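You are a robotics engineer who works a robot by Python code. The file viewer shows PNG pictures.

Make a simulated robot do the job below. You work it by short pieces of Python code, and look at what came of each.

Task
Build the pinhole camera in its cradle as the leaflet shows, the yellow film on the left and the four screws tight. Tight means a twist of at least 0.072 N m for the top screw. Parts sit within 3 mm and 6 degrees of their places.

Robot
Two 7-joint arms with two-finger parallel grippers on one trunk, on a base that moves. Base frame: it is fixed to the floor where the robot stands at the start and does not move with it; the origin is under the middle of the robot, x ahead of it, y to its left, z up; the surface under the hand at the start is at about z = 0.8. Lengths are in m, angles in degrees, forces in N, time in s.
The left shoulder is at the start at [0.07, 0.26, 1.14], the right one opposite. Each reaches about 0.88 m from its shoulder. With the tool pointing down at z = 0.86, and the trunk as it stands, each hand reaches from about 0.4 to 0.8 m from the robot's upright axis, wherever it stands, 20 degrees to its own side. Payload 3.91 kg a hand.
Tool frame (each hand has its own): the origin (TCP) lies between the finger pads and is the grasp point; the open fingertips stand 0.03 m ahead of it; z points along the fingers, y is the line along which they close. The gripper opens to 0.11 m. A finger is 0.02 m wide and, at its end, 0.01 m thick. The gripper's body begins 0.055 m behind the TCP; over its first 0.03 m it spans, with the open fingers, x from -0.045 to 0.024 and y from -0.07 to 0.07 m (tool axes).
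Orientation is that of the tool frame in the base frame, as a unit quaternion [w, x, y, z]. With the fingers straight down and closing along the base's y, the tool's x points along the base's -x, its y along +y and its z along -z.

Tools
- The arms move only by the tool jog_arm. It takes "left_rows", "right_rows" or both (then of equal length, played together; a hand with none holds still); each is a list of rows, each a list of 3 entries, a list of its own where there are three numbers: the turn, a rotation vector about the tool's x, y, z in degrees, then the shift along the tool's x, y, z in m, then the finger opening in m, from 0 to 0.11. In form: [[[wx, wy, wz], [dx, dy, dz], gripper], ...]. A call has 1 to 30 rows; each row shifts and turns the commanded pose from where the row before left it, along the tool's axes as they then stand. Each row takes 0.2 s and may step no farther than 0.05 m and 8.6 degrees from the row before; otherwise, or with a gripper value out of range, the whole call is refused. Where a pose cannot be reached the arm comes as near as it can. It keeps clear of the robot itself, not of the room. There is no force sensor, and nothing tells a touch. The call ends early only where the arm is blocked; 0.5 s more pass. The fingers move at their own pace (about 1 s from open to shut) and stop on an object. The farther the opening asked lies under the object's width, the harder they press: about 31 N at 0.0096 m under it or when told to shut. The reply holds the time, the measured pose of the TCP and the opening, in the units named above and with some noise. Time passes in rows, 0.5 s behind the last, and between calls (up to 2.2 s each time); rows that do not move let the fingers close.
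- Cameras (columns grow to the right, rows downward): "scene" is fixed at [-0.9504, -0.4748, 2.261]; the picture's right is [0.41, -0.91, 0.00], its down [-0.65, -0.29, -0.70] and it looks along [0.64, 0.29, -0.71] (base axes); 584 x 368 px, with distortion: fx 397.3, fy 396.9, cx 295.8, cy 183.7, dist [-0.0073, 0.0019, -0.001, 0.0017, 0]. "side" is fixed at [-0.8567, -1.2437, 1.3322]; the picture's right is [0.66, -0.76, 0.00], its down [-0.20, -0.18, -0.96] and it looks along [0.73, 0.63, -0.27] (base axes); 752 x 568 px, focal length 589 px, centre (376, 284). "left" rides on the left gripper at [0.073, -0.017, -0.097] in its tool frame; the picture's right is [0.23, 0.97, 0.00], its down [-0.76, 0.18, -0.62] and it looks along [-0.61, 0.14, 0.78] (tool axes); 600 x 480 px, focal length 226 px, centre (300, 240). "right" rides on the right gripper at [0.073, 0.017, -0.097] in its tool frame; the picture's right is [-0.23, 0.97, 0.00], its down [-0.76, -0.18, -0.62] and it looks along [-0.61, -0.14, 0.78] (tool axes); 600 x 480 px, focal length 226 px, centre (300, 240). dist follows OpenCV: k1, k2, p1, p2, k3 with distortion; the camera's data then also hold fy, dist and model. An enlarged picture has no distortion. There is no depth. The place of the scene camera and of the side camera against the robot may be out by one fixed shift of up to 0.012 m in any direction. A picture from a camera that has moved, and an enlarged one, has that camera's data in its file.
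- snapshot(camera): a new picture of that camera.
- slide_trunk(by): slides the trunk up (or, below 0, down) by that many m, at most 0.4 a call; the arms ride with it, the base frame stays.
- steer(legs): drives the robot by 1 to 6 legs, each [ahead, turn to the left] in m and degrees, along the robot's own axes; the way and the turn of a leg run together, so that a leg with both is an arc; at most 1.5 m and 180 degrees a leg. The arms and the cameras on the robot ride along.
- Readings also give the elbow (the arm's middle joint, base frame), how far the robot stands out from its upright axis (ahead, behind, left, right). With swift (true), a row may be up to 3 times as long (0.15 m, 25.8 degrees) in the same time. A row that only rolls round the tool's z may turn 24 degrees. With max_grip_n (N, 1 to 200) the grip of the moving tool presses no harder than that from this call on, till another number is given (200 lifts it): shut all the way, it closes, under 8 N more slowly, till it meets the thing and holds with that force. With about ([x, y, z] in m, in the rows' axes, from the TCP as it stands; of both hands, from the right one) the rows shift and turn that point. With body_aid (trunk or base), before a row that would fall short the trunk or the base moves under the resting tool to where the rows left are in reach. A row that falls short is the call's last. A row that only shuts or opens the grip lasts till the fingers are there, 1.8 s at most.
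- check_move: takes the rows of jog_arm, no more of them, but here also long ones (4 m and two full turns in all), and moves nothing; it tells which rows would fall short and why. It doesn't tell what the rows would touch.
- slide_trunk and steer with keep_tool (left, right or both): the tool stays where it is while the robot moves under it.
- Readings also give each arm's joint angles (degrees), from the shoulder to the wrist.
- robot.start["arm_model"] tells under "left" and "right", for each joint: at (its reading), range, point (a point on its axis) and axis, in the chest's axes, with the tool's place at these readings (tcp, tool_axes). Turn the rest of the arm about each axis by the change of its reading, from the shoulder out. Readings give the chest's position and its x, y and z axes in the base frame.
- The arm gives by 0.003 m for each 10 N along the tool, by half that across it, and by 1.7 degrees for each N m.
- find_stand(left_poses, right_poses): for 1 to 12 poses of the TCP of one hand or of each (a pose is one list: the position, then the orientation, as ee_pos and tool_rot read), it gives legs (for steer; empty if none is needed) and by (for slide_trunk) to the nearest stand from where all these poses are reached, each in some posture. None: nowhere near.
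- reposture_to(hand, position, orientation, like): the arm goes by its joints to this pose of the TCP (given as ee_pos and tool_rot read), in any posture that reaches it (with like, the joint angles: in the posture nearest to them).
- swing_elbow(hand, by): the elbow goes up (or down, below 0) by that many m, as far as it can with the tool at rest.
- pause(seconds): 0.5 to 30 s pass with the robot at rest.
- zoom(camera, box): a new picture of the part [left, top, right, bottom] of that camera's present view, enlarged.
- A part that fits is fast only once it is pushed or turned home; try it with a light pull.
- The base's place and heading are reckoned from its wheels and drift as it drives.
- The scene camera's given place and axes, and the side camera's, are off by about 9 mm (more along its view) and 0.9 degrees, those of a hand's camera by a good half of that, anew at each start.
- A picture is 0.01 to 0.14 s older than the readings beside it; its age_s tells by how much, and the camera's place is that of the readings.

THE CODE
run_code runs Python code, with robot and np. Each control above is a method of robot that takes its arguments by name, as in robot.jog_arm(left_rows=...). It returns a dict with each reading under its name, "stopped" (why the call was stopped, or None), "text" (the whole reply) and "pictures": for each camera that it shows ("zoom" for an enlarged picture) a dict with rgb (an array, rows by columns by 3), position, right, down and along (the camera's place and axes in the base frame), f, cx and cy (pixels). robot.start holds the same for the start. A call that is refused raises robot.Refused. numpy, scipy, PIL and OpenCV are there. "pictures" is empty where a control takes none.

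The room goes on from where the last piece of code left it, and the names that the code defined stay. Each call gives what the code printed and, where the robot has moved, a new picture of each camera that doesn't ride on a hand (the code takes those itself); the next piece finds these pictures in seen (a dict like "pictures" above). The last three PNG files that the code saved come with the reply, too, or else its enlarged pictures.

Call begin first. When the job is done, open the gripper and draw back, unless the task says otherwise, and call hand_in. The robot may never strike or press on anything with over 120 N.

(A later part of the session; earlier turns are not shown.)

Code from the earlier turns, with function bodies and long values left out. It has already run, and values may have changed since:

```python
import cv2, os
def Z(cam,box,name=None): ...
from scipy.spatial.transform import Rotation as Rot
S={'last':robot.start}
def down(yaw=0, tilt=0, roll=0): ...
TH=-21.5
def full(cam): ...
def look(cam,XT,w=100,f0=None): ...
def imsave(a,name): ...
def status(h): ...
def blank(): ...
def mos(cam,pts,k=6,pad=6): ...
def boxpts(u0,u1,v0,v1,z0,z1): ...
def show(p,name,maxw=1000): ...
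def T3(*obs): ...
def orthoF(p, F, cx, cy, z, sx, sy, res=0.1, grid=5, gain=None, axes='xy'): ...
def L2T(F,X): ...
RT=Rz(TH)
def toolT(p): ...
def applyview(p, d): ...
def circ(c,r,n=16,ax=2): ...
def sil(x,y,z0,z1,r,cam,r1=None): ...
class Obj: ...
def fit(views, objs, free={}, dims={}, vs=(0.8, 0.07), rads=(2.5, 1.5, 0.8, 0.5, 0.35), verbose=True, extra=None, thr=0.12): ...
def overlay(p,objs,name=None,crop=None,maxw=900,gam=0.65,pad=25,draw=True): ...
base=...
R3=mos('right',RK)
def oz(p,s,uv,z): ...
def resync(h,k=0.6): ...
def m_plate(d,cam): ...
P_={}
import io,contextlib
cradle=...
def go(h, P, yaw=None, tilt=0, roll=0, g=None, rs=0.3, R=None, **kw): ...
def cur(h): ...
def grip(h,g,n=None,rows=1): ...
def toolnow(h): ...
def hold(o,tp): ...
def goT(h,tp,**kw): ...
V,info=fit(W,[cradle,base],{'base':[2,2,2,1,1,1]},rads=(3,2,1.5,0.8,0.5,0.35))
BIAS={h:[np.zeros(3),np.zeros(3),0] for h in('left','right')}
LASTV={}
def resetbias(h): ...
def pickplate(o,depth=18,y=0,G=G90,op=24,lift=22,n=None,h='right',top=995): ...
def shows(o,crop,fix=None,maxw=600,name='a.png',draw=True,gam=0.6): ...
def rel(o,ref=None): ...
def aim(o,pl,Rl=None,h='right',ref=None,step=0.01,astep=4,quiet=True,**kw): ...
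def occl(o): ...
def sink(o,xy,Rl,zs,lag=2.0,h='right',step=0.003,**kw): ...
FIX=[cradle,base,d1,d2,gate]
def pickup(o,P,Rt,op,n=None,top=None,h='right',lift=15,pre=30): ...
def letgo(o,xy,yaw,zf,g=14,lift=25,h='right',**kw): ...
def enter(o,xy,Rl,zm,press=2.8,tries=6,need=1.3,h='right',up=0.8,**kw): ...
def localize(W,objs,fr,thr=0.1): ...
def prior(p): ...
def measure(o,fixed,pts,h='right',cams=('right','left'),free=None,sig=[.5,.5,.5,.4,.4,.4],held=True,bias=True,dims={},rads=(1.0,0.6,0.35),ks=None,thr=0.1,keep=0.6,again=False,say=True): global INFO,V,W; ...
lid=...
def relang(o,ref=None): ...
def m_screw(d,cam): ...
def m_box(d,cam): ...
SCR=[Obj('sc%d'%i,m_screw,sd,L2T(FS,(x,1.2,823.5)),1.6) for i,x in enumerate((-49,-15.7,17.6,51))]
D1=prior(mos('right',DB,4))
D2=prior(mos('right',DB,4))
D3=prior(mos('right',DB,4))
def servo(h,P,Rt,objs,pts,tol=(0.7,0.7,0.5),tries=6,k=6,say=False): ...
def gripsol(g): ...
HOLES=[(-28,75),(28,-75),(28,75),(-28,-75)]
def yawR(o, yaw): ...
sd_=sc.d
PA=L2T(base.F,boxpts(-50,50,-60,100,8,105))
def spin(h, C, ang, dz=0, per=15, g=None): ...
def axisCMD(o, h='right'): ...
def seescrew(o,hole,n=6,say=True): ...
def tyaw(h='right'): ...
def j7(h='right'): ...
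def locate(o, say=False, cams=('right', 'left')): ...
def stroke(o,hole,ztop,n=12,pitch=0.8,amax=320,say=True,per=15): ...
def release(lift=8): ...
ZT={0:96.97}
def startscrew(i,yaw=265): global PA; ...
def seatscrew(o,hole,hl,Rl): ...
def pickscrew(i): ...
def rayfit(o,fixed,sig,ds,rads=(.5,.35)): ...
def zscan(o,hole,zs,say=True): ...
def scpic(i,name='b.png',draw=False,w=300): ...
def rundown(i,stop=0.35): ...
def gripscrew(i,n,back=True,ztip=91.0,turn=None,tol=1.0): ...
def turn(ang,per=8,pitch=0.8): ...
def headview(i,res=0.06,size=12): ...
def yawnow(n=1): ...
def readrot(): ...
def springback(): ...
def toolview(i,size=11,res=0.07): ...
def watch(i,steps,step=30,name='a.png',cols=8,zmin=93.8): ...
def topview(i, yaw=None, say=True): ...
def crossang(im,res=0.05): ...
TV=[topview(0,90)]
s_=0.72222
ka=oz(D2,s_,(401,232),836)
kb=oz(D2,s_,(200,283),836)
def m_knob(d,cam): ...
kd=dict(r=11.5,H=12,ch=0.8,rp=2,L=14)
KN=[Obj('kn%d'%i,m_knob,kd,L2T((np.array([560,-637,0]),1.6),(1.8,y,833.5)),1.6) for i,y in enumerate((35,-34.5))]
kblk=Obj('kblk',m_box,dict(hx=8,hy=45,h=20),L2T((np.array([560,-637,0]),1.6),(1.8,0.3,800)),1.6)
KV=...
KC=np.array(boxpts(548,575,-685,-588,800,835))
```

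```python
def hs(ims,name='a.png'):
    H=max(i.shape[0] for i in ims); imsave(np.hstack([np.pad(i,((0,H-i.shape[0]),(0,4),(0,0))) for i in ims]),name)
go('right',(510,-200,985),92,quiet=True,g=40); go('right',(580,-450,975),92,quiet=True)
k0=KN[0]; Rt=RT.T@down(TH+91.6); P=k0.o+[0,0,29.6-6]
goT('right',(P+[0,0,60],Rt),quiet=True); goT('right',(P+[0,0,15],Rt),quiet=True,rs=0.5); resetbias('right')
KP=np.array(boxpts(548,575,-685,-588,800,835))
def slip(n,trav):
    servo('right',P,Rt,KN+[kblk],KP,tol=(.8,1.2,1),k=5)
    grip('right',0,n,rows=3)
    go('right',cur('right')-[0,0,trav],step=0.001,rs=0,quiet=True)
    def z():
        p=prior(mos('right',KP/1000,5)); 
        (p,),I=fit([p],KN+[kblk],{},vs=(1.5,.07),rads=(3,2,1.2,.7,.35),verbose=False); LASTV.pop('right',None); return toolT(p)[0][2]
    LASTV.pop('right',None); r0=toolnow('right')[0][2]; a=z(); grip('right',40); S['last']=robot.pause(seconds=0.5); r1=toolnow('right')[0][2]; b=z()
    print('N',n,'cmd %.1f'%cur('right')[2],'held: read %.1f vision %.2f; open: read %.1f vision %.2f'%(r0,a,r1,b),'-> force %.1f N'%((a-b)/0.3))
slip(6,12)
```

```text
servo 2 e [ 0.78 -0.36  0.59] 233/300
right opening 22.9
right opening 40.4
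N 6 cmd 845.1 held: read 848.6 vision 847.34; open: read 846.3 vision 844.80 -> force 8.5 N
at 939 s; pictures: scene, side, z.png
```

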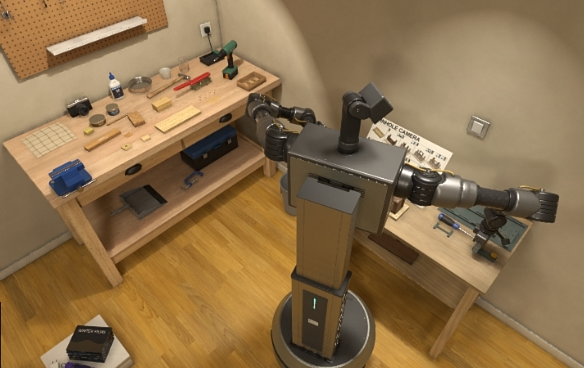

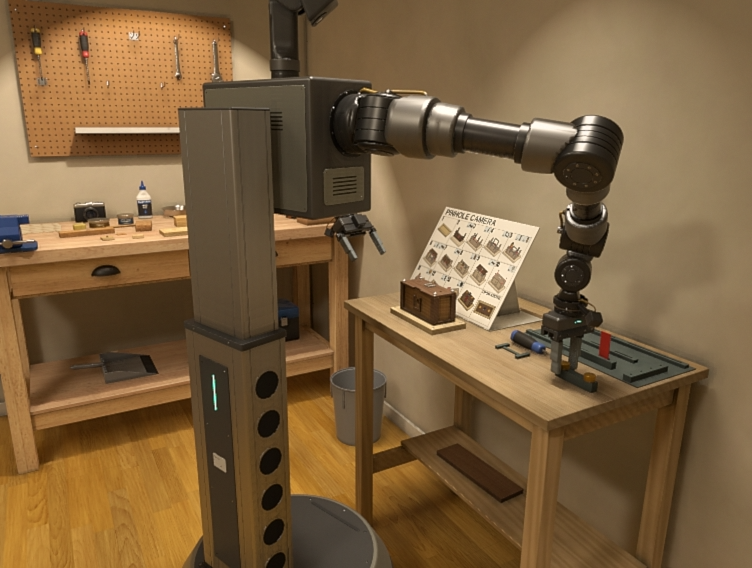

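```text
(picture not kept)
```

```python
slip(12,16); slip(18,18); go('right',cur('right')+[0,0,40],quiet=True); blank()
```

```text
servo 1 e [ 0.24 -0.3   0.78] 194/299
right opening 22.5
right opening 39.8
N 12 cmd 840.8 held: read 846.4 vision 845.61; open: read 842.6 vision 840.74 -> force 16.2 N
 servo 1 e [ 0.38  0.55 -0.46] 200/302
right opening 22.3
right opening 39.5
N 18 cmd 838.5 held: read 846.5 vision 844.82; open: read 839.2 vision 839.02 -> force 19.3 N
at 955 s; pictures: scene, side, z.png
```

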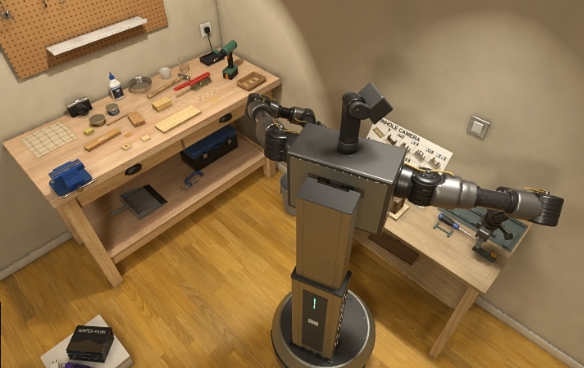

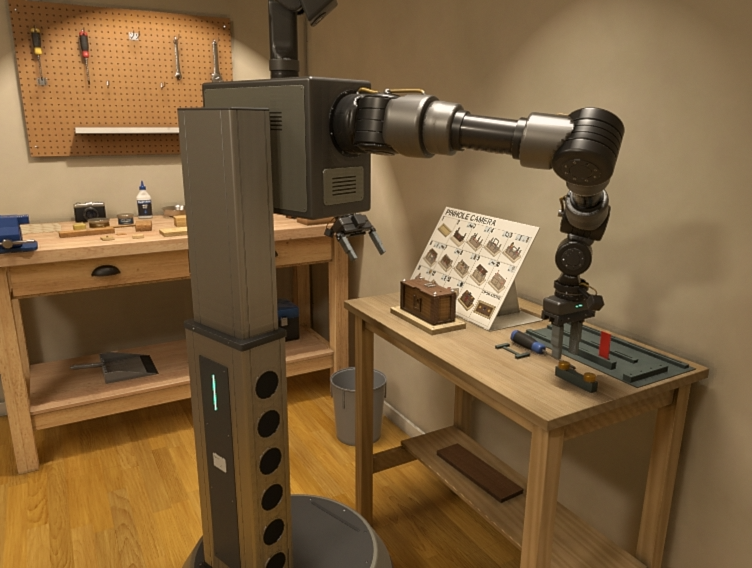

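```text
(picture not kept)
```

```python
go('right',(570,-450,975),92,quiet=True); go('right',(500,-200,975),92,quiet=True,g=22); resync('right',.6); resetbias('right')
ZT[0]=93.9
def tighten(i,n,ang=100):
    with contextlib.redirect_stdout(io.StringIO()):
        gripscrew(i,n,ztip=90.8,turn=ang+25); g0=S['last']['right_opening']; turn(-ang,per=6,pitch=0); g1=S['last']['right_opening']; grip('right',22)
    im,a=topview(i,90); print('screw',i,'N',n,'grip %.1f %.1f'%(g0*1000,g1*1000),'cross %.1f'%a); return im,a
for n in (12,16,20): TV.append(tighten(0,n))
hs([t[0] for t in TV])
```

```text
screw 0 N 12 grip 8.1 7.7 cross 54.1
screw 0 N 16 grip 8.0 8.0 cross 46.0
screw 0 N 20 grip 7.9 8.0 cross 31.2
at 1002 s; pictures: scene, side, z.png, a.png
```

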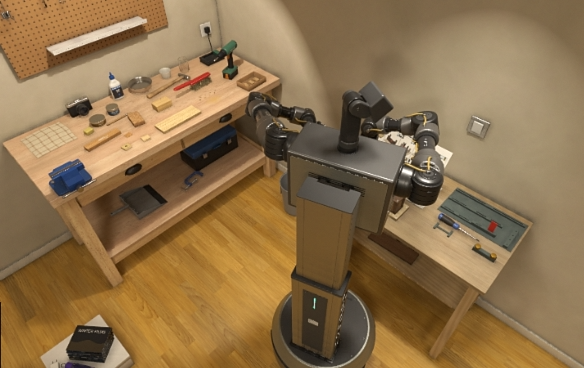

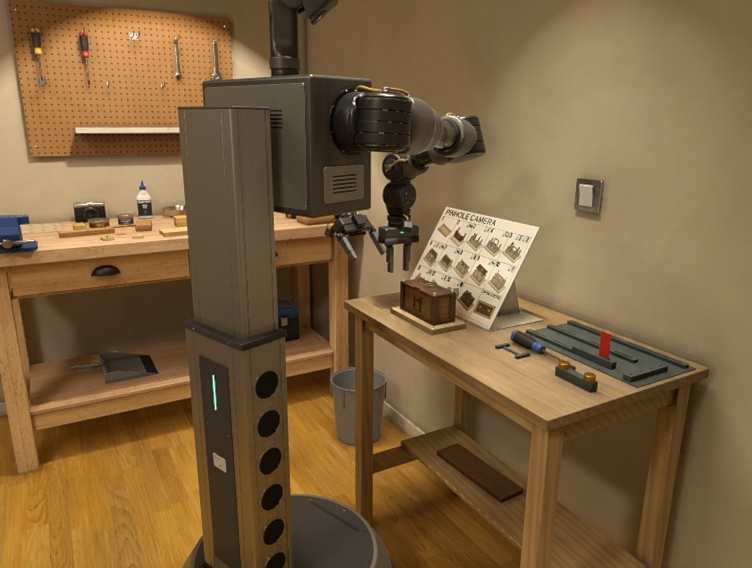

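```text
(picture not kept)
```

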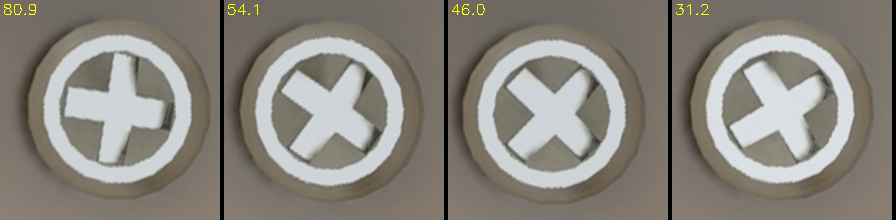

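```python
def seat(i):
    o=SCR[i]; hole=HOLES[i]; C=L2T(base.F,(*hole,0)); go('right',(C[0],C[1],945),g=22,quiet=True,rs=0)
    for k in range(2):
        with contextlib.redirect_stdout(io.StringIO()):
            gripscrew(i,12,ztip=91.4 if k==0 else 91.1); ang=-min(315,163-j7()); turn(ang,per=12); g=S['last']['right_opening']; exp_=max(93.85,ZT[i]+0.8*ang/360)
            release(12); o.o=L2T(base.F,(*hole,exp_)); locate(o); z=zscan(o,hole,exp_+np.arange(-0.5,1.01,0.25),False)
        print('screw',i,'turned %d grip %.1f top %.2f expected %.2f'%(ang,g*1000,z,exp_),rel(lid)); ZT[i]=0.5*(z+exp_)
    return scpic(i,w=200)
ims=[seat(i) for i in (1,2,3)]; hs(ims)
```

```text
screw 1 turned -315 grip 8.0 top 94.56 expected 94.55 lid @[-0.9  -0.08 84.14] [ 0.  -0.  -0.3]
screw 1 turned -315 grip 8.2 top 94.14 expected 93.86 lid @[-0.56  0.08 84.13] [ 0.  -0.  -0.1]
screw 2 turned -312 grip 8.4 top 94.60 expected 94.55 lid @[-0.75 -0.12 84.13] [ 0.  -0.  -0.3]
screw 2 turned -313 grip 8.3 top 94.90 expected 93.88 lid @[-0.47  0.01 84.13] [ 0.  -0.  -0.3]
screw 3 turned -315 grip 8.7 top 94.53 expected 94.55 lid @[-0.77  0.12 84.13] [ 0.  -0.  -0.1]
screw 3 turned -315 grip 7.9 top 94.08 expected 93.85 lid @[-0.81  0.17 84.13] [-0.  -0.  -0.2]
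at 1096 s; pictures: scene, side, z.png, b.png, a.png
```

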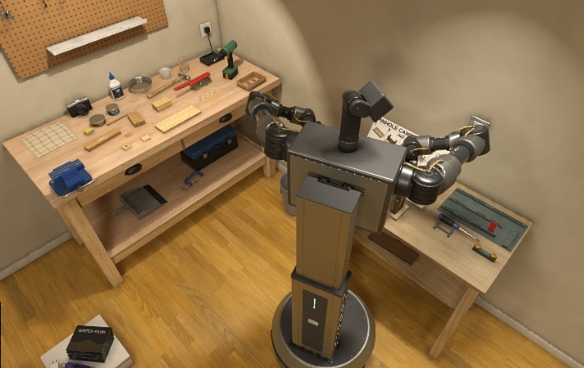

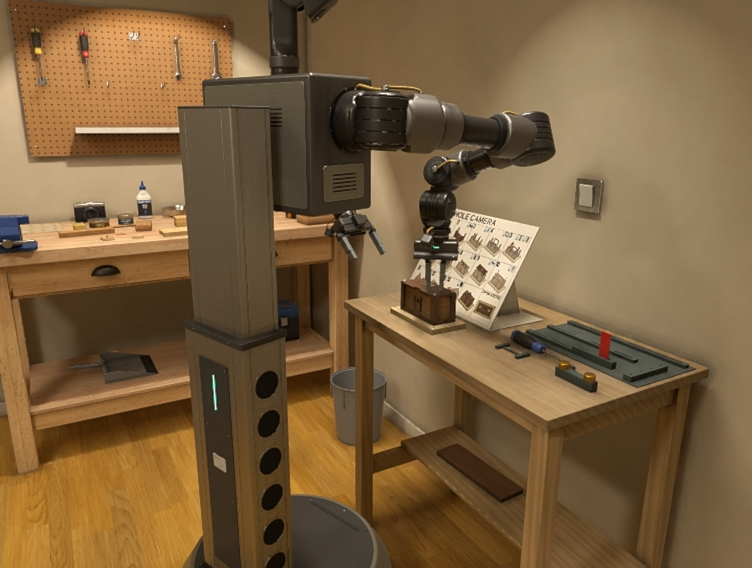

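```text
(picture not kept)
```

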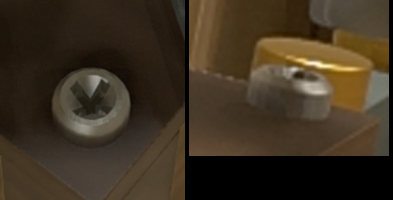

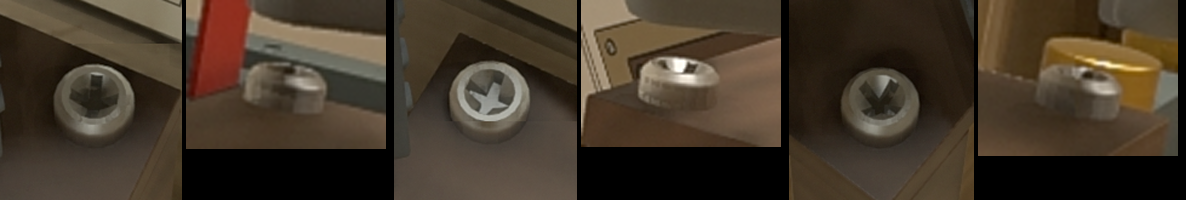

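```python
sd_['hh']=4.0
for i in range(4): ZT[i]=94.0
LOG={0:[t[1] for t in TV]}; IM={}
def final(i,ns,more=0):
    if i not in LOG:
        C=L2T(base.F,(*HOLES[i],0)); go('right',(*cur('right')[:2],945),g=22,quiet=True,rs=0); go('right',(C[0],C[1],945),quiet=True,rs=0)
        with contextlib.redirect_stdout(io.StringIO()): im,a=topview(i,90)
        LOG[i]=[a]; IM[i]=[im]
    for n in ns:
        with contextlib.redirect_stdout(io.StringIO()) as f: im,a=tighten(i,n,80)
        d=(LOG[i][-1]-a+5)%90-5; LOG[i].append(a); IM.setdefault(i,[]).append(im); print(f.getvalue().strip().split('\n')[-1],'advance %.0f'%d)
    return d
for i in (3,1,2):
    d=final(i,(20,20))
    if d>25: final(i,(20,))
imsave(np.vstack([np.hstack([cv2.resize(x,(130,130)) for x in (IM[i]+[IM[i][0]*0])[:4]]) for i in(3,1,2)]),'a.png')
```

```text
screw 3 N 20 grip 7.9 7.6 cross 54.0 advance 36
screw 3 N 20 grip 8.0 8.0 cross 47.9 advance 6
screw 1 N 20 grip 7.9 8.0 cross 58.4 advance 49
screw 1 N 20 grip 7.8 7.9 cross 49.1 advance 9
screw 2 N 20 grip 8.3 8.2 cross 59.9 advance 34
screw 2 N 20 grip 8.2 7.8 cross 53.6 advance 6
at 1182 s; pictures: scene, side, z.png, a.png
```

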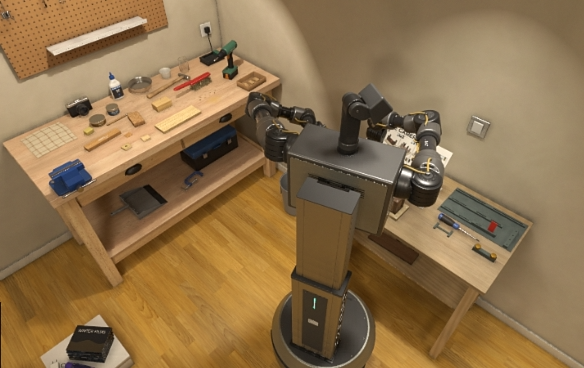

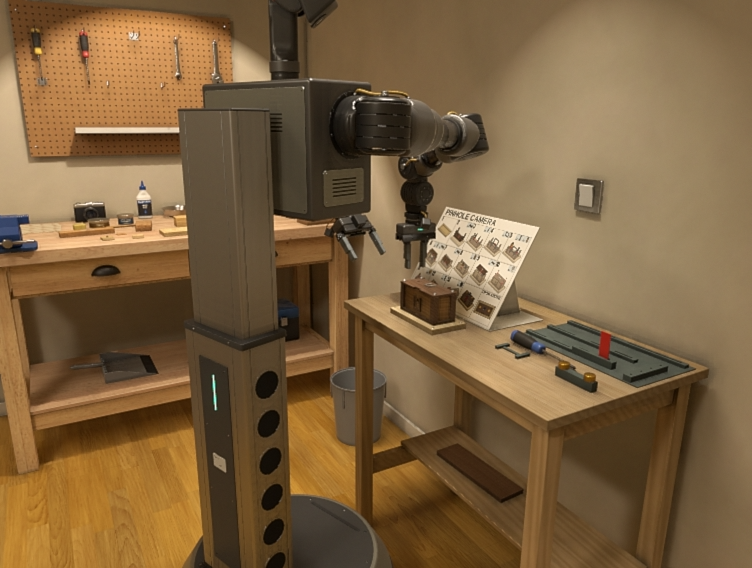

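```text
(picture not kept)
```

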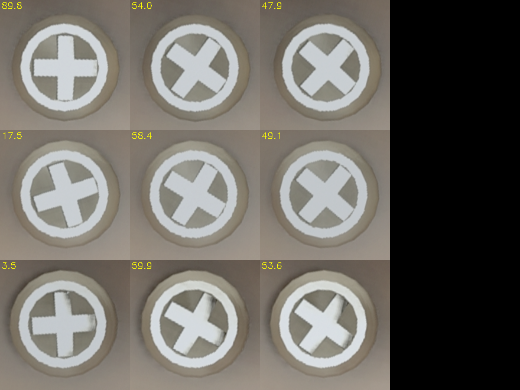

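```python
for i in (2,3,0,1):
    C=L2T(base.F,(*HOLES[i],0)); go('right',(*cur('right')[:2],945),g=22,quiet=True,rs=0); go('right',(C[0],C[1],945),quiet=True,rs=0)
    final(i,(25,))
print(rel(lid)); blank()
```

```text
screw 2 N 25 grip 8.1 8.0 cross 47.5 advance 6
screw 3 N 25 grip 8.2 8.1 cross 34.3 advance 14
screw 0 N 25 grip 8.2 8.3 cross 26.3 advance 5
screw 1 N 25 grip 8.2 8.2 cross 41.7 advance 7
lid @[-0.88  0.15 84.14] [-0.  -0.  -0.2]
at 1237 s; pictures: scene, side, z.png
```

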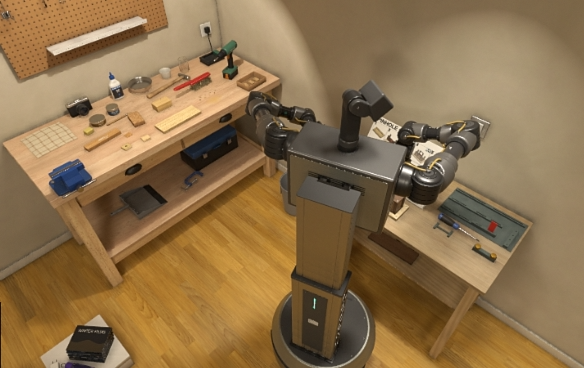

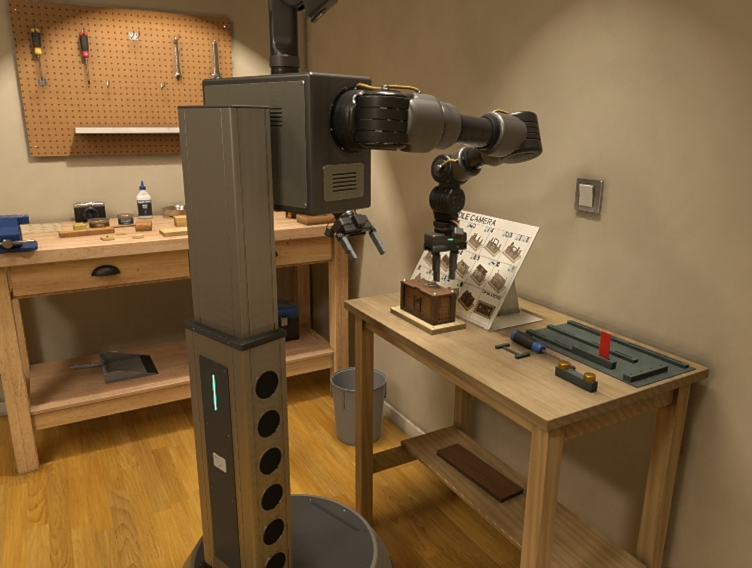

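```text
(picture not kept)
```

```python
i=0; C=L2T(base.F,(*HOLES[i],0)); go('right',(*cur('right')[:2],945),g=22,quiet=True,rs=0); go('right',(C[0],C[1],945),quiet=True,rs=0)
gripscrew(0,20,ztip=92.0,turn=60)
def tz(): 
    LASTV.pop('right',None); p=prior(mos('right',PA/1000,4)); (q,),I=localize([p],[cradle,occl(base),lid],{}); return toolT(q)[0][2]-base.o[2]-29.6
z0=tz(); c0=cur('right')[2]; b=BIAS['right'][0][2]; print('tips at %.2f'%z0)
for k in range(1,11):
    go('right',cur('right')-[0,0,1.1],rs=0,quiet=True); z=tz(); lag=z-(cur('right')[2]+b-base.o[2]-29.6)
    print('down %.1f tips %.2f lag %.1f -> %.0f N'%(c0-cur('right')[2],z,lag,lag/0.3),S['last']['right_opening'])
    if z<90.7: break
go('right',cur('right')+[0,0,lag-0.3],rs=0,quiet=True); release(14); blank()
```

```text
right opening 7.8
 e [0.1 0.5 0.2]
tips at 92.02
down 1.1 tips 92.02 lag 1.0 -> 3 N 0.0078
down 2.2 tips 91.98 lag 2.1 -> 7 N 0.0078
down 3.3 tips 91.82 lag 3.0 -> 10 N 0.0078
down 4.4 tips 91.73 lag 4.0 -> 13 N 0.0074
down 5.5 tips 91.70 lag 5.1 -> 17 N 0.0077
down 6.6 tips 91.05 lag 5.6 -> 19 N 0.0077
down 7.7 tips 91.03 lag 6.6 -> 22 N 0.0076
down 8.8 tips 90.99 lag 7.7 -> 26 N 0.0076
down 9.9 tips 90.94 lag 8.8 -> 29 N 0.0076
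down 11.0 tips 90.93 lag 9.8 -> 33 N 0.0076
right opening 21.7
at 1250 s; pictures: scene, side, z.png
```

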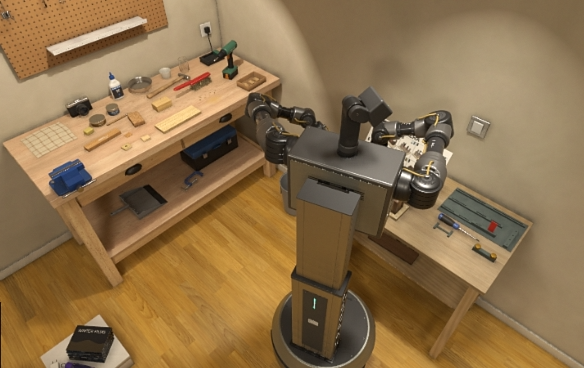

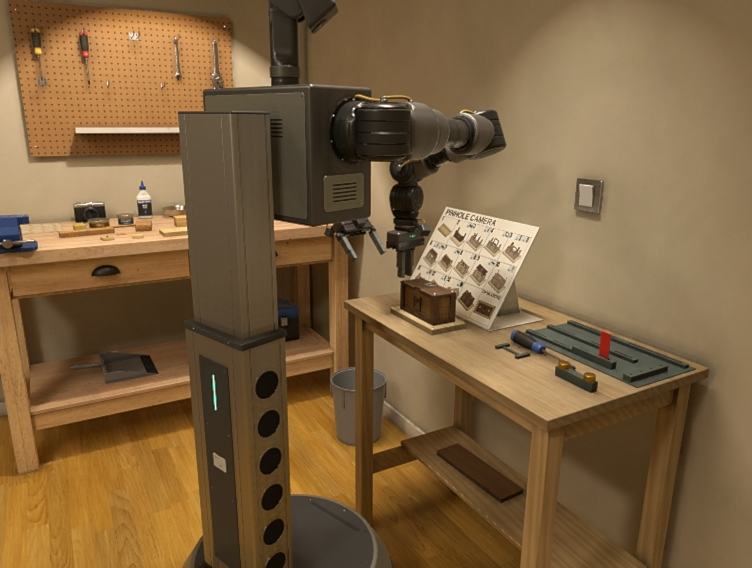

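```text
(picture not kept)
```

```python
def tighten(i,n,ang=100):
    with contextlib.redirect_stdout(io.StringIO()):
        gripscrew(i,n,ztip=91.2,turn=ang+25); g0=S['last']['right_opening']; turn(-ang,per=6,pitch=0); g1=S['last']['right_opening']; grip('right',22)
    im,a=topview(i,90); print('screw',i,'N',n,'grip %.1f %.1f'%(g0*1000,g1*1000),'cross %.1f'%a); return im,a
for i in (0,1,2,3):
    C=L2T(base.F,(*HOLES[i],0)); go('right',(*cur('right')[:2],945),g=22,quiet=True,rs=0); go('right',(C[0],C[1],945),quiet=True,rs=0)
    final(i,(200,))
print(rel(lid)); hs([IM[i][-1] for i in range(4)])
```

```text
screw 0 N 200 grip 7.6 7.5 cross 13.2 advance 13
screw 1 N 200 grip 7.7 7.8 cross 27.9 advance 14
screw 2 N 200 grip 7.8 7.9 cross 35.6 advance 12
screw 3 N 200 grip 7.4 7.5 cross 14.6 advance 20
lid @[-0.87  0.05 84.14] [-0.  -0.  -0.2]
at 1305 s; pictures: scene, side, z.png, a.png
```

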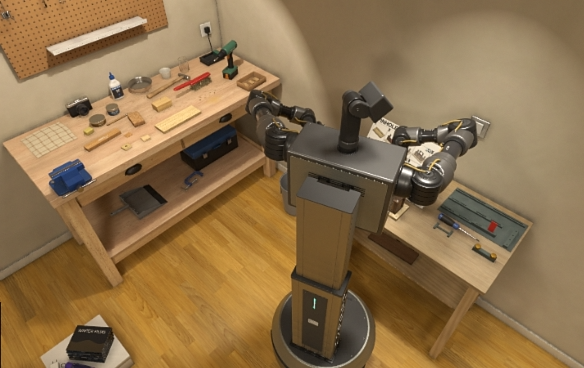

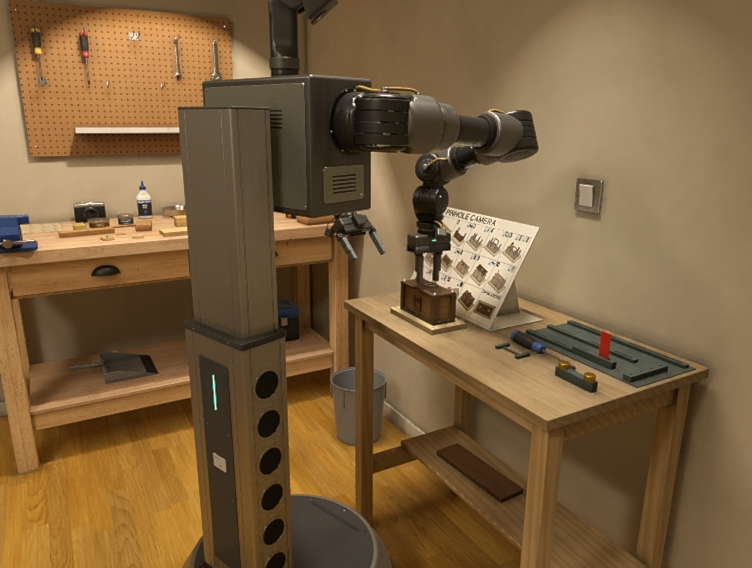

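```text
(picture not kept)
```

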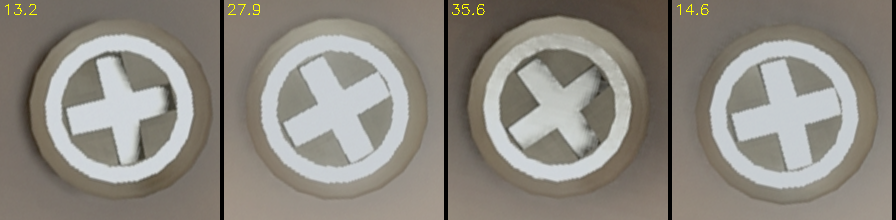

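```python
lid.inbase=True; LF={}
def pickknob(i):
    o=KN[i]; Rt=RT.T@down(TH+91.6); P=o.o+[0,0,30.3-8]
    go('right',(*cur('right')[:2],975),quiet=True); go('right',(510,-230,980),92,quiet=True,g=40); go('right',(570,-450,975),92,quiet=True)
    goT('right',(P+[0,0,70],Rt),quiet=True); goT('right',(P+[0,0,18],Rt),quiet=True,rs=0.5); resetbias('right')
    p=servo('right',P,Rt,KN[i:]+[kblk],KP,tol=(1,1,.8),k=5)
    hold(o,toolT(p)); grip('right',0,15,rows=3)
    go('right',cur('right')+[0,0,24],step=0.005,rs=0,quiet=True); go('right',cur('right')+[0,0,100],step=0.03,quiet=True)
    o.rel=(np.array([o.rel[0][0],0.0,o.rel[0][2]]),o.rel[1]); resetbias('right')
    go('right',(560,-420,985),92,quiet=True); go('right',(510,-230,985),92,quiet=True)
pickknob(0); kn=KN[0]; kn.d['pin']=1; kn.d['H']=12.4; kn.tip=(0,0,-26.4)
aim(kn,(5.5,53.5,110),0,step=0.04); resync('right',.6); aim(kn,(5.5,53.5,99),0)
PA=L2T(base.F,boxpts(-50,50,-100,100,8,125))
measure(kn,FIX,PA,sig=[.4,.4,.4,.5,.5,0],rads=(1.2,.8,.5,.35),ks={'right':5},keep=0.5)
shows(kn,L2T(base.F,boxpts(-10,22,38,69,88,128)),maxw=450)
```

```text
servo 2 e [ 0.79 -0.24  0.53] 212/304
right opening 22.2
kn0 @[ 5.97 54.66 98.54] [ 0.2 -0.1 -0. ] | 49/61 35/46 loc 286/369 760/937 slip [-0. -0.1 0.2] [-0. -0.1 0. ] dev [ 0.4 1.1 -0.6]
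at 1323 s; pictures: scene, side, z.png, a.png
```

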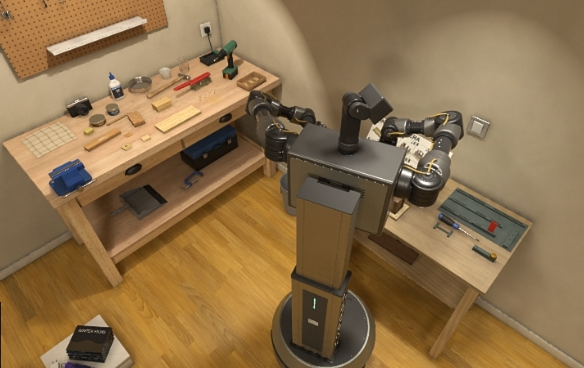

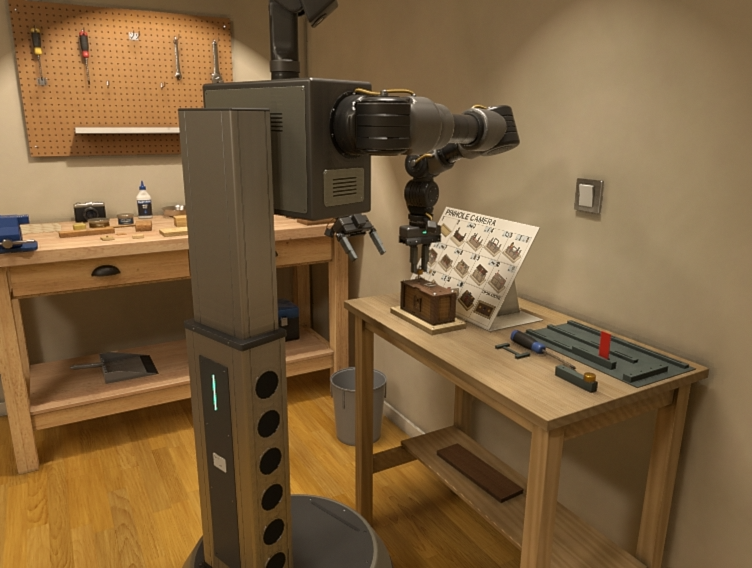

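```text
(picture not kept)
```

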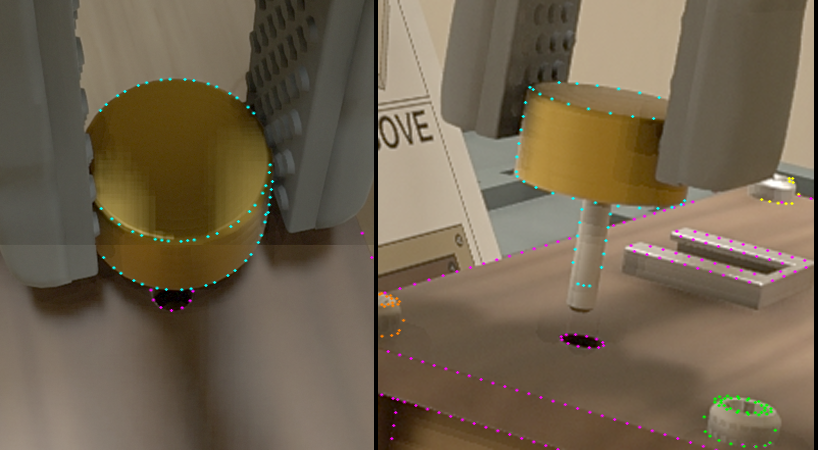

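```python
kn.d.update(L=18,rp=2.1); kn.tip=(0,0,-30.4)
KK=dict(sig=[.2,.2,.4,.3,.3,0],rads=(.9,.6,.35),ks={'right':5},keep=0.5)
def putknob(kn,y):
    aim(kn,(5.5,y,93),0); measure(kn,FIX,PA,**KK)
    ok=enter(kn,(5.4,y),0,90.1,press=3.5,need=2.2,**KK)
    if ok: ok=sink(kn,(5.7,y),0,(83,),**KK)
    if ok: ok=enter(kn,(5.8,y),0,80.5,press=3.5,need=2.0,tries=3,**KK)
    if ok: sink(kn,(5.8,y),0,(74,71.5,69.5),lag=4,step=0.002,**KK)
    print(ok); return ok
putknob(kn,53.5)
shows(kn,L2T(base.F,boxpts(-10,22,38,69,88,108)),maxw=400)
```

```text
kn0 @[ 6.28 51.54 93.6 ] [-0.5 -0.1 0. ] | 50/61 49/50 loc 269/366 760/938 slip [0. 0. 0.] [-0. 0. 0.] dev [ 0.7 -1.5 0.6]
kn0 @[ 4.84 52.34 87.88] [ 0.2 -0.1 -0. ] | 53/61 42/47 loc 272/378 745/915 slip [ 0. -0. 0.1] [-0. 0. 0.] dev [-0.6 -1.4 1.2]
kn0 @[ 5.5 52.62 84.04] [ 0.2 -0.1 -0.1] | 55/61 32/36 loc 273/381 734/886 slip [-0. 0.1 -0. ] [-0. 0. 0.] dev [-0.3 -1.1 1.1]
kn0 @[ 5.74 53.15 78.55] [ 0.1 -0.1 -0.1] | 57/61 31/37 loc 240/390 729/885 slip [-0. -0. 0.1] [-0. 0. 0.] dev [-0.2 -0.4 1.4]
kn0 @[ 5.8 53.4 78.04] [ 0. -0.1 -0.1] | 56/61 26/32 loc 238/389 735/884 slip [-0. -0. 0.1] [-0. 0. 0.] dev [-0.1 -0.2 1. ]
kn0 @[ 5.08 53.13 75.55] [ 0.1 -0.2 -0. ] | 57/61 2/26 loc 238/391 717/875 slip [ 0. 0. -0.] [-0. -0. -0.] dev [-0.9 -0.5 1.6] (POOR)
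kn0 @[ 5.78 53.34 73.18] [ 0. -0.1 -0.1] | 57/61 21/27 loc 247/396 720/872 slip [ 0. 0. -0.1] [-0.1 -0. 0. ] dev [-0.1 -0.2 1.7]
kn0 @[ 5.32 53.3 72.5 ] [ 0. -0.3 -0. ] | 56/61 16/33 loc 260/398 718/876 slip [ 0. 0.1 -0.1] [-0. -0. -0.] dev [-0.7 -0.3 3.1] (POOR)
True
at 1331 s; pictures: scene, side, z.png, a.png
```

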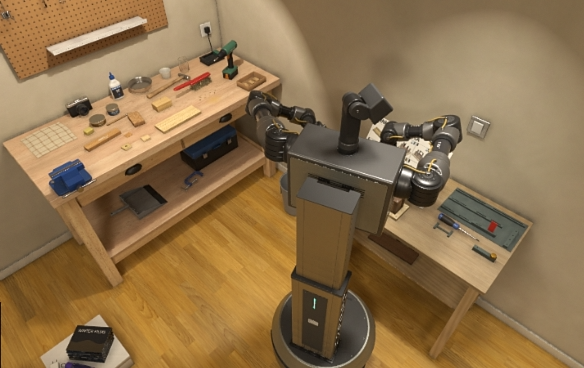

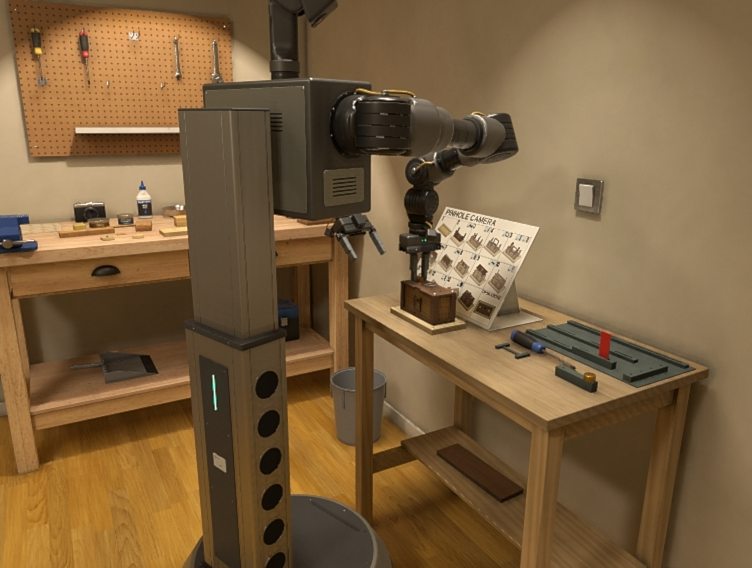

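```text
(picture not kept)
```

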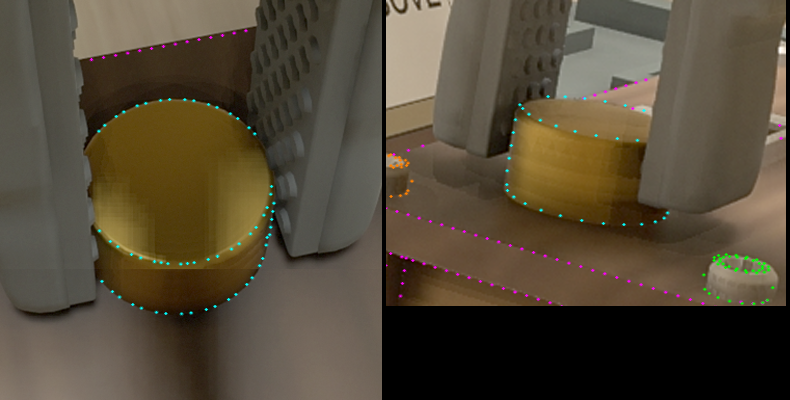

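```python
for z in (67.5,73.5,68):
    aim(kn,(5.6,53.5,z),0,step=0.002); measure(kn,FIX,PA,bias=False,**KK); print('   base z',rel(base,cradle))
```

```text
kn0 @[ 5.74 53.51 72.61] [ 0. -0.3 -0.1] | 55/61 25/33 loc 259/396 715/875 slip [ 0. -0. 0.1] [-0. -0. -0.] dev [-0.2 -0. 5.1]
   base z base @[0.11 0.15 7.49] [-0.   0.  -0.6]
kn0 @[ 5.72 52.74 74.82] [ 0. -0.2 -0.2] | 57/61 23/28 loc 265/391 698/881 slip [ 0. 0.1 -0.2] [-0.1 -0. -0. ] dev [-0.4 -1.1 1.5]
   base z base @[-0.09 -0.04  7.49] [-0.   0.  -0.4]
kn0 @[ 5.45 53.46 72.58] [-0.1 -0.4 0.2] | 57/61 12/25 loc 269/397 712/872 slip [-0. -0.1 0.2] [-0.1 0. -0. ] dev [-0.5 0.1 4.4] (POOR)
   base z base @[-0.09 -0.03  7.49] [-0.   0.  -0.4]
at 1334 s; pictures: scene, side, z.png
```

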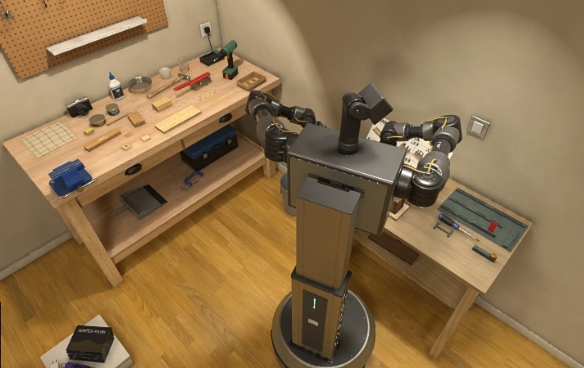

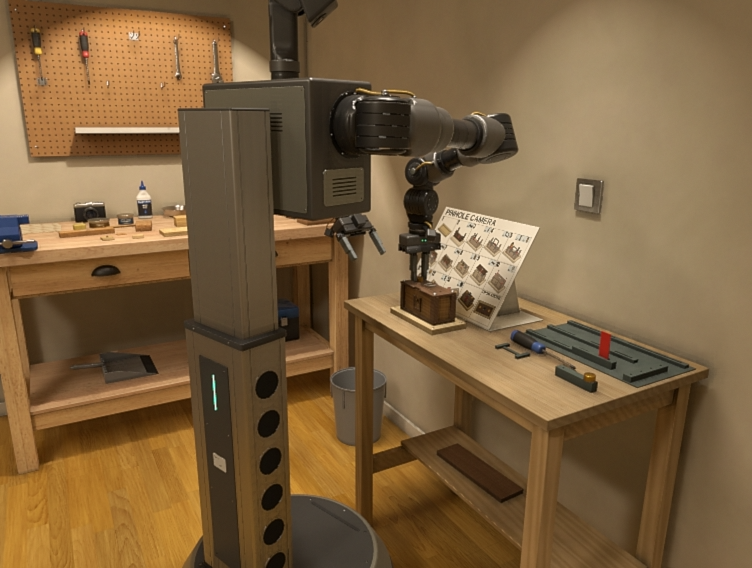

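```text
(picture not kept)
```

```python
aim(kn,(5.6,53.5,71.5),0); grip('right',34); go('right',cur('right')+[0,0,25],step=0.008,rs=0,quiet=True)
measure(kn,FIX,PA,held=False,**KK); kn.inbase=True; FIX.append(kn)
im0=overlay(V[1],[],crop=L2T(base.F,boxpts(-10,22,38,69,88,104)),maxw=450,gam=.8)
pickknob(1); kn=KN[1]; kn.tip=(0,0,-30.4)
aim(kn,(5.5,-53.5,108),0,step=0.04); resync('right',.6); aim(kn,(5.5,-53.5,97),0)
measure(kn,FIX,PA,sig=[.4,.4,.4,.5,.5,0],rads=(1.2,.8,.5,.35),ks={'right':5},keep=0.5)
ok=putknob(kn,-53.5)
hs([im0,overlay(V[1],[],crop=L2T(base.F,boxpts(-10,22,-69,-38,88,108)),maxw=400,gam=.8)])
```

```text
right opening 34.5
kn0 @[ 5.67 53.41 72.72] [-0.1 -0.4 0.2] | 72/80 28/47 loc 258/372 751/931
 servo 1 e [-0.27  0.28  0.35] 147/200
right opening 22.3
kn1 @[ 8.21 -52.49 96.59] [ 0. -0.2 0.1] | 43/64 24/45 loc 457/569 757/928 slip [-0.1 0.1 0.8] [-0. -0.1 -0. ] dev [ 2.6 1. -1.2]
kn1 @[ 5. -53.56 93.21] [ 0. -0.2 0. ] | 46/64 32/44 loc 464/557 766/928 slip [-0. -0. 0.] [ 0. -0. -0.] dev [-0.7 -0. 0.2]
kn1 @[ 5.74 -54.48 86.55] [-0.3 0.1 0. ] | 44/64 31/39 loc 466/552 759/923 slip [-0. 0. -0.] [ 0. -0.1 -0. ] dev [ 0.5 -0.7 -0. ]
kn1 @[ 5.08 -54.63 82.91] [-0.3 0.1 0. ] | 47/64 28/38 loc 469/558 772/921 slip [ 0. 0. -0.] [ 0. -0. -0.] dev [-0.5 -0.9 -0.1]
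kn1 @[ 5.14 -54.54 77.27] [-0.3 0. 0. ] | 49/64 22/34 loc 468/551 758/914 slip [-0. -0. -0.] [ 0. -0. -0.] dev [-0.6 -0.8 0.3]
kn1 @[ 5.79 -54.15 74.24] [-0.3 0. 0. ] | 51/64 23/35 loc 457/547 765/904 slip [ 0. 0.1 -0.1] [-0. -0. -0.] dev [-0. -0.5 0.3]
kn1 @[ 5.63 -54.07 72.34] [-0.2 -0.1 0. ] | 50/64 21/34 loc 475/553 753/897 slip [-0. -0. 0.1] [ 0. -0. -0.] dev [-0.2 -0.3 0.8]
kn1 @[ 5.51 -54.06 72.65] [-0.2 -0.1 0. ] | 51/64 22/34 loc 481/553 757/896 slip [-0. -0. 0.] [ 0. 0. -0.] dev [-0.4 -0.4 3.1]
True
at 1360 s; pictures: scene, side, z.png, a.png
```

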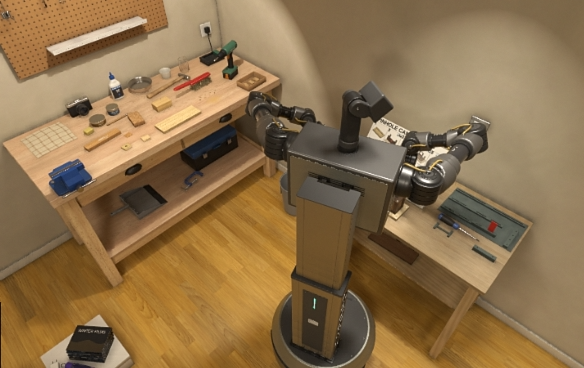

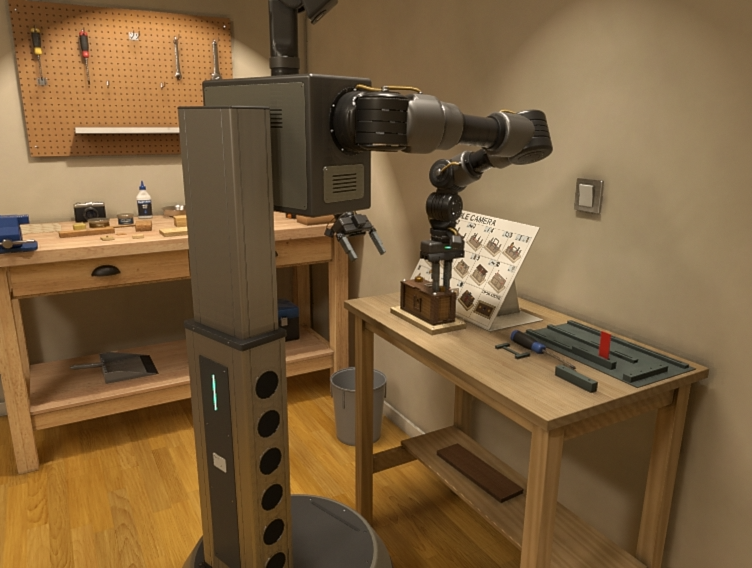

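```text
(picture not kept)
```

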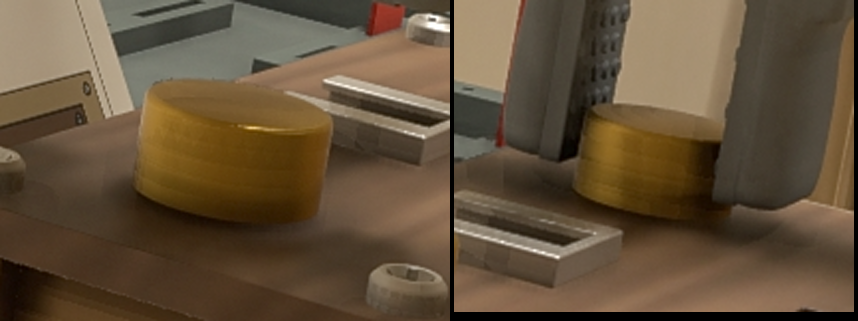

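```python
aim(kn,(5.6,-53.8,72),0); grip('right',34); go('right',cur('right')+[0,0,25],step=0.008,rs=0)
measure(kn,FIX,PA,held=False,**KK); kn.inbase=True; FIX.append(kn)
print(status('right'))
import inspect
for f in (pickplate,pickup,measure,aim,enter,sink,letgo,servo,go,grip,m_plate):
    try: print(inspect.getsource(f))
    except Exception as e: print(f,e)
```

```text
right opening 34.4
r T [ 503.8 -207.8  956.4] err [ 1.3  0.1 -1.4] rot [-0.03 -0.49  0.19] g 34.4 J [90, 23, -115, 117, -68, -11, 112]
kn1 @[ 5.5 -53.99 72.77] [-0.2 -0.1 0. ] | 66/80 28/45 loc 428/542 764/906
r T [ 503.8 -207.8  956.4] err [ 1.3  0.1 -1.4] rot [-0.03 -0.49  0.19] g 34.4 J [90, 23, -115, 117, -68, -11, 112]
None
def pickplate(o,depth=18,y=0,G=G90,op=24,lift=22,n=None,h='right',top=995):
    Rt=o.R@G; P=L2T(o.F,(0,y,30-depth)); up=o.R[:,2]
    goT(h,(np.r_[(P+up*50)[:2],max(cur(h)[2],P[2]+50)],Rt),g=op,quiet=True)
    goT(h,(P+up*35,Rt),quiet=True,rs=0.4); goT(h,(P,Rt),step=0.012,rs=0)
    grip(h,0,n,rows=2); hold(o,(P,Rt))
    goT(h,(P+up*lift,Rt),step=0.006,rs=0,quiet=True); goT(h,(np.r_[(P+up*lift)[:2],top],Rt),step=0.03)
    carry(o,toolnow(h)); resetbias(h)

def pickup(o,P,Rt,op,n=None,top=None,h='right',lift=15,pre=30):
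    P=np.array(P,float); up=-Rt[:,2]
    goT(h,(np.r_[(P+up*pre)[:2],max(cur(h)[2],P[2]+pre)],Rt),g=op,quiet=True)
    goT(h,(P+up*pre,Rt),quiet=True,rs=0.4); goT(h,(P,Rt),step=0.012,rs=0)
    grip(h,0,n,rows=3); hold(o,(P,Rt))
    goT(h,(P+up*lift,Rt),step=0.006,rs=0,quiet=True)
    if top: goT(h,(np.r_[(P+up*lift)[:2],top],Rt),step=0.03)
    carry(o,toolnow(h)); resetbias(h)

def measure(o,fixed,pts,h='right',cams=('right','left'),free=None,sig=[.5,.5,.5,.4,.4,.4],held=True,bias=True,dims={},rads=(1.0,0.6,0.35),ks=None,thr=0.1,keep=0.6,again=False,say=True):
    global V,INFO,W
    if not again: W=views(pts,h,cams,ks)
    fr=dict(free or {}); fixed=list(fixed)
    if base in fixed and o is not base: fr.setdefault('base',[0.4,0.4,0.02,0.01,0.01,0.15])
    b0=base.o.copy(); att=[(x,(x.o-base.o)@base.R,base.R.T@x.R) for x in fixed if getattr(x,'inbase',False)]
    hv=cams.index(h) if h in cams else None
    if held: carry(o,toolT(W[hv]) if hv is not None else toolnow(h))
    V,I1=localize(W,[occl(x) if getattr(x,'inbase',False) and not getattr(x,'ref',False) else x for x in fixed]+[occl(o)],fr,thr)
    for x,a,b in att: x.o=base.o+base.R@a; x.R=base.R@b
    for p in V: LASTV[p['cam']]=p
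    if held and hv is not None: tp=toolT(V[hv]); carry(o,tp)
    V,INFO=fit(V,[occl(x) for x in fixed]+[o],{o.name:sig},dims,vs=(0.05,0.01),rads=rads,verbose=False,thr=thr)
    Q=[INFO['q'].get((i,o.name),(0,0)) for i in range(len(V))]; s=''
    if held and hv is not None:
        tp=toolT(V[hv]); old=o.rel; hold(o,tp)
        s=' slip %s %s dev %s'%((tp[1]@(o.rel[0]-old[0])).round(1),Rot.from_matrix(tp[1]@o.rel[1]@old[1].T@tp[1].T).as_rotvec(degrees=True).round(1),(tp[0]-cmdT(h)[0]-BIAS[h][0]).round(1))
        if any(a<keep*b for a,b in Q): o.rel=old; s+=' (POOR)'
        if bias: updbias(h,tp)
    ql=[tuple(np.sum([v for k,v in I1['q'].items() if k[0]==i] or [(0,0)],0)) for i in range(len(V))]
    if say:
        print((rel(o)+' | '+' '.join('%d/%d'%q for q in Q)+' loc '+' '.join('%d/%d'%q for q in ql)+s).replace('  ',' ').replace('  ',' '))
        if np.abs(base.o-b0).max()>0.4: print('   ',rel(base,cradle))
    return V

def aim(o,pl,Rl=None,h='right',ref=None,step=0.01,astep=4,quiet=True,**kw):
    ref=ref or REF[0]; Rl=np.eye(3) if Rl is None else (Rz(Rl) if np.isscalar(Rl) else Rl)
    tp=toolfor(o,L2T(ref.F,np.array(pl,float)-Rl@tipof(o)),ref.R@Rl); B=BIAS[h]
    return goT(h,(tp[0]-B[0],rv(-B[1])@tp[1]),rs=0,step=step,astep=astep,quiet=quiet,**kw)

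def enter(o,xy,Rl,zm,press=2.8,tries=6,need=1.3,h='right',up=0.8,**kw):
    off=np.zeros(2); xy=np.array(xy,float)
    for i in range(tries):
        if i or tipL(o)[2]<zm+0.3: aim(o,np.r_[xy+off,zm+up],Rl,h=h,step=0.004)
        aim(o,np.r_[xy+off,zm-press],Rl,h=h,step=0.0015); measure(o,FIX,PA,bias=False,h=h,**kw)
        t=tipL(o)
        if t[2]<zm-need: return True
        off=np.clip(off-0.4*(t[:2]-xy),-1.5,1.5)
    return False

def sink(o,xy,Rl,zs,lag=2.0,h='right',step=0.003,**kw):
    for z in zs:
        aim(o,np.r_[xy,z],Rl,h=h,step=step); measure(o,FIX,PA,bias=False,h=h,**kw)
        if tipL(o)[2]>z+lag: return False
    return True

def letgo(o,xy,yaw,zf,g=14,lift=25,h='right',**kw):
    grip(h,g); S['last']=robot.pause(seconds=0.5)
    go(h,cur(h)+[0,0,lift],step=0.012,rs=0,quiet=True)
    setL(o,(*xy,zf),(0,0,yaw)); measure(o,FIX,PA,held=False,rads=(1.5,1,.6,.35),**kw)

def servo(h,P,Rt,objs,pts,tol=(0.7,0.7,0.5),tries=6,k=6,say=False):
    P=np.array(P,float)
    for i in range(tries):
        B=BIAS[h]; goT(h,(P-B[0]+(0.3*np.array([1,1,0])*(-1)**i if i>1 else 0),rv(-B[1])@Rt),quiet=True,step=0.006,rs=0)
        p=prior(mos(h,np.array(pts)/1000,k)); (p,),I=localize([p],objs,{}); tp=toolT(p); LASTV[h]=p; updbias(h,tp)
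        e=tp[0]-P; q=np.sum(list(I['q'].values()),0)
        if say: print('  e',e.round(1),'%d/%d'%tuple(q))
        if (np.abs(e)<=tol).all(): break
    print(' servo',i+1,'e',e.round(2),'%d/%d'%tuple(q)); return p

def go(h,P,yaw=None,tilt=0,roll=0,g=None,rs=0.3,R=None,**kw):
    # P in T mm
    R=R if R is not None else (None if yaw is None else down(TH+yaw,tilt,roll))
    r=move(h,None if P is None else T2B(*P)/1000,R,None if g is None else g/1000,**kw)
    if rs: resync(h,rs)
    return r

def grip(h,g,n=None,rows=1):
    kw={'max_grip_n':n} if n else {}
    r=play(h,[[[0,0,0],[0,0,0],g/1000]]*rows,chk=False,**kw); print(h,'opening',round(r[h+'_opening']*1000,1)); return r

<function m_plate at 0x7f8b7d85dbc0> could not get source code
at 1362 s; pictures: scene, side, z.png
```

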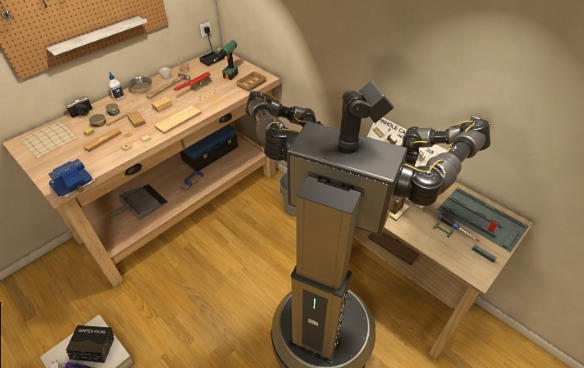

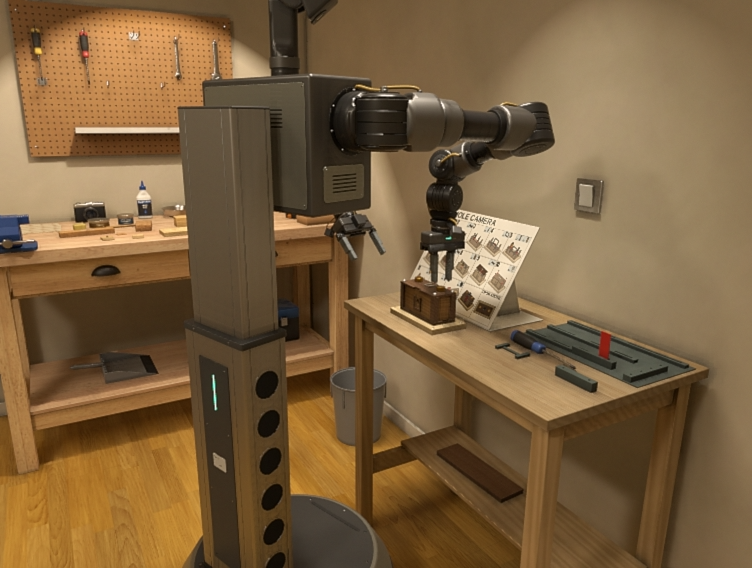

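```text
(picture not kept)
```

```python
red=P_['red']
p=Z('side',[400,200,560,340],'a.png')
f0=full('left'); show(f0,'b.png')
f1=full('right'); show(f1,'c.png')
```

```text
at 1362 s; pictures: a.png, b.png, c.png
```

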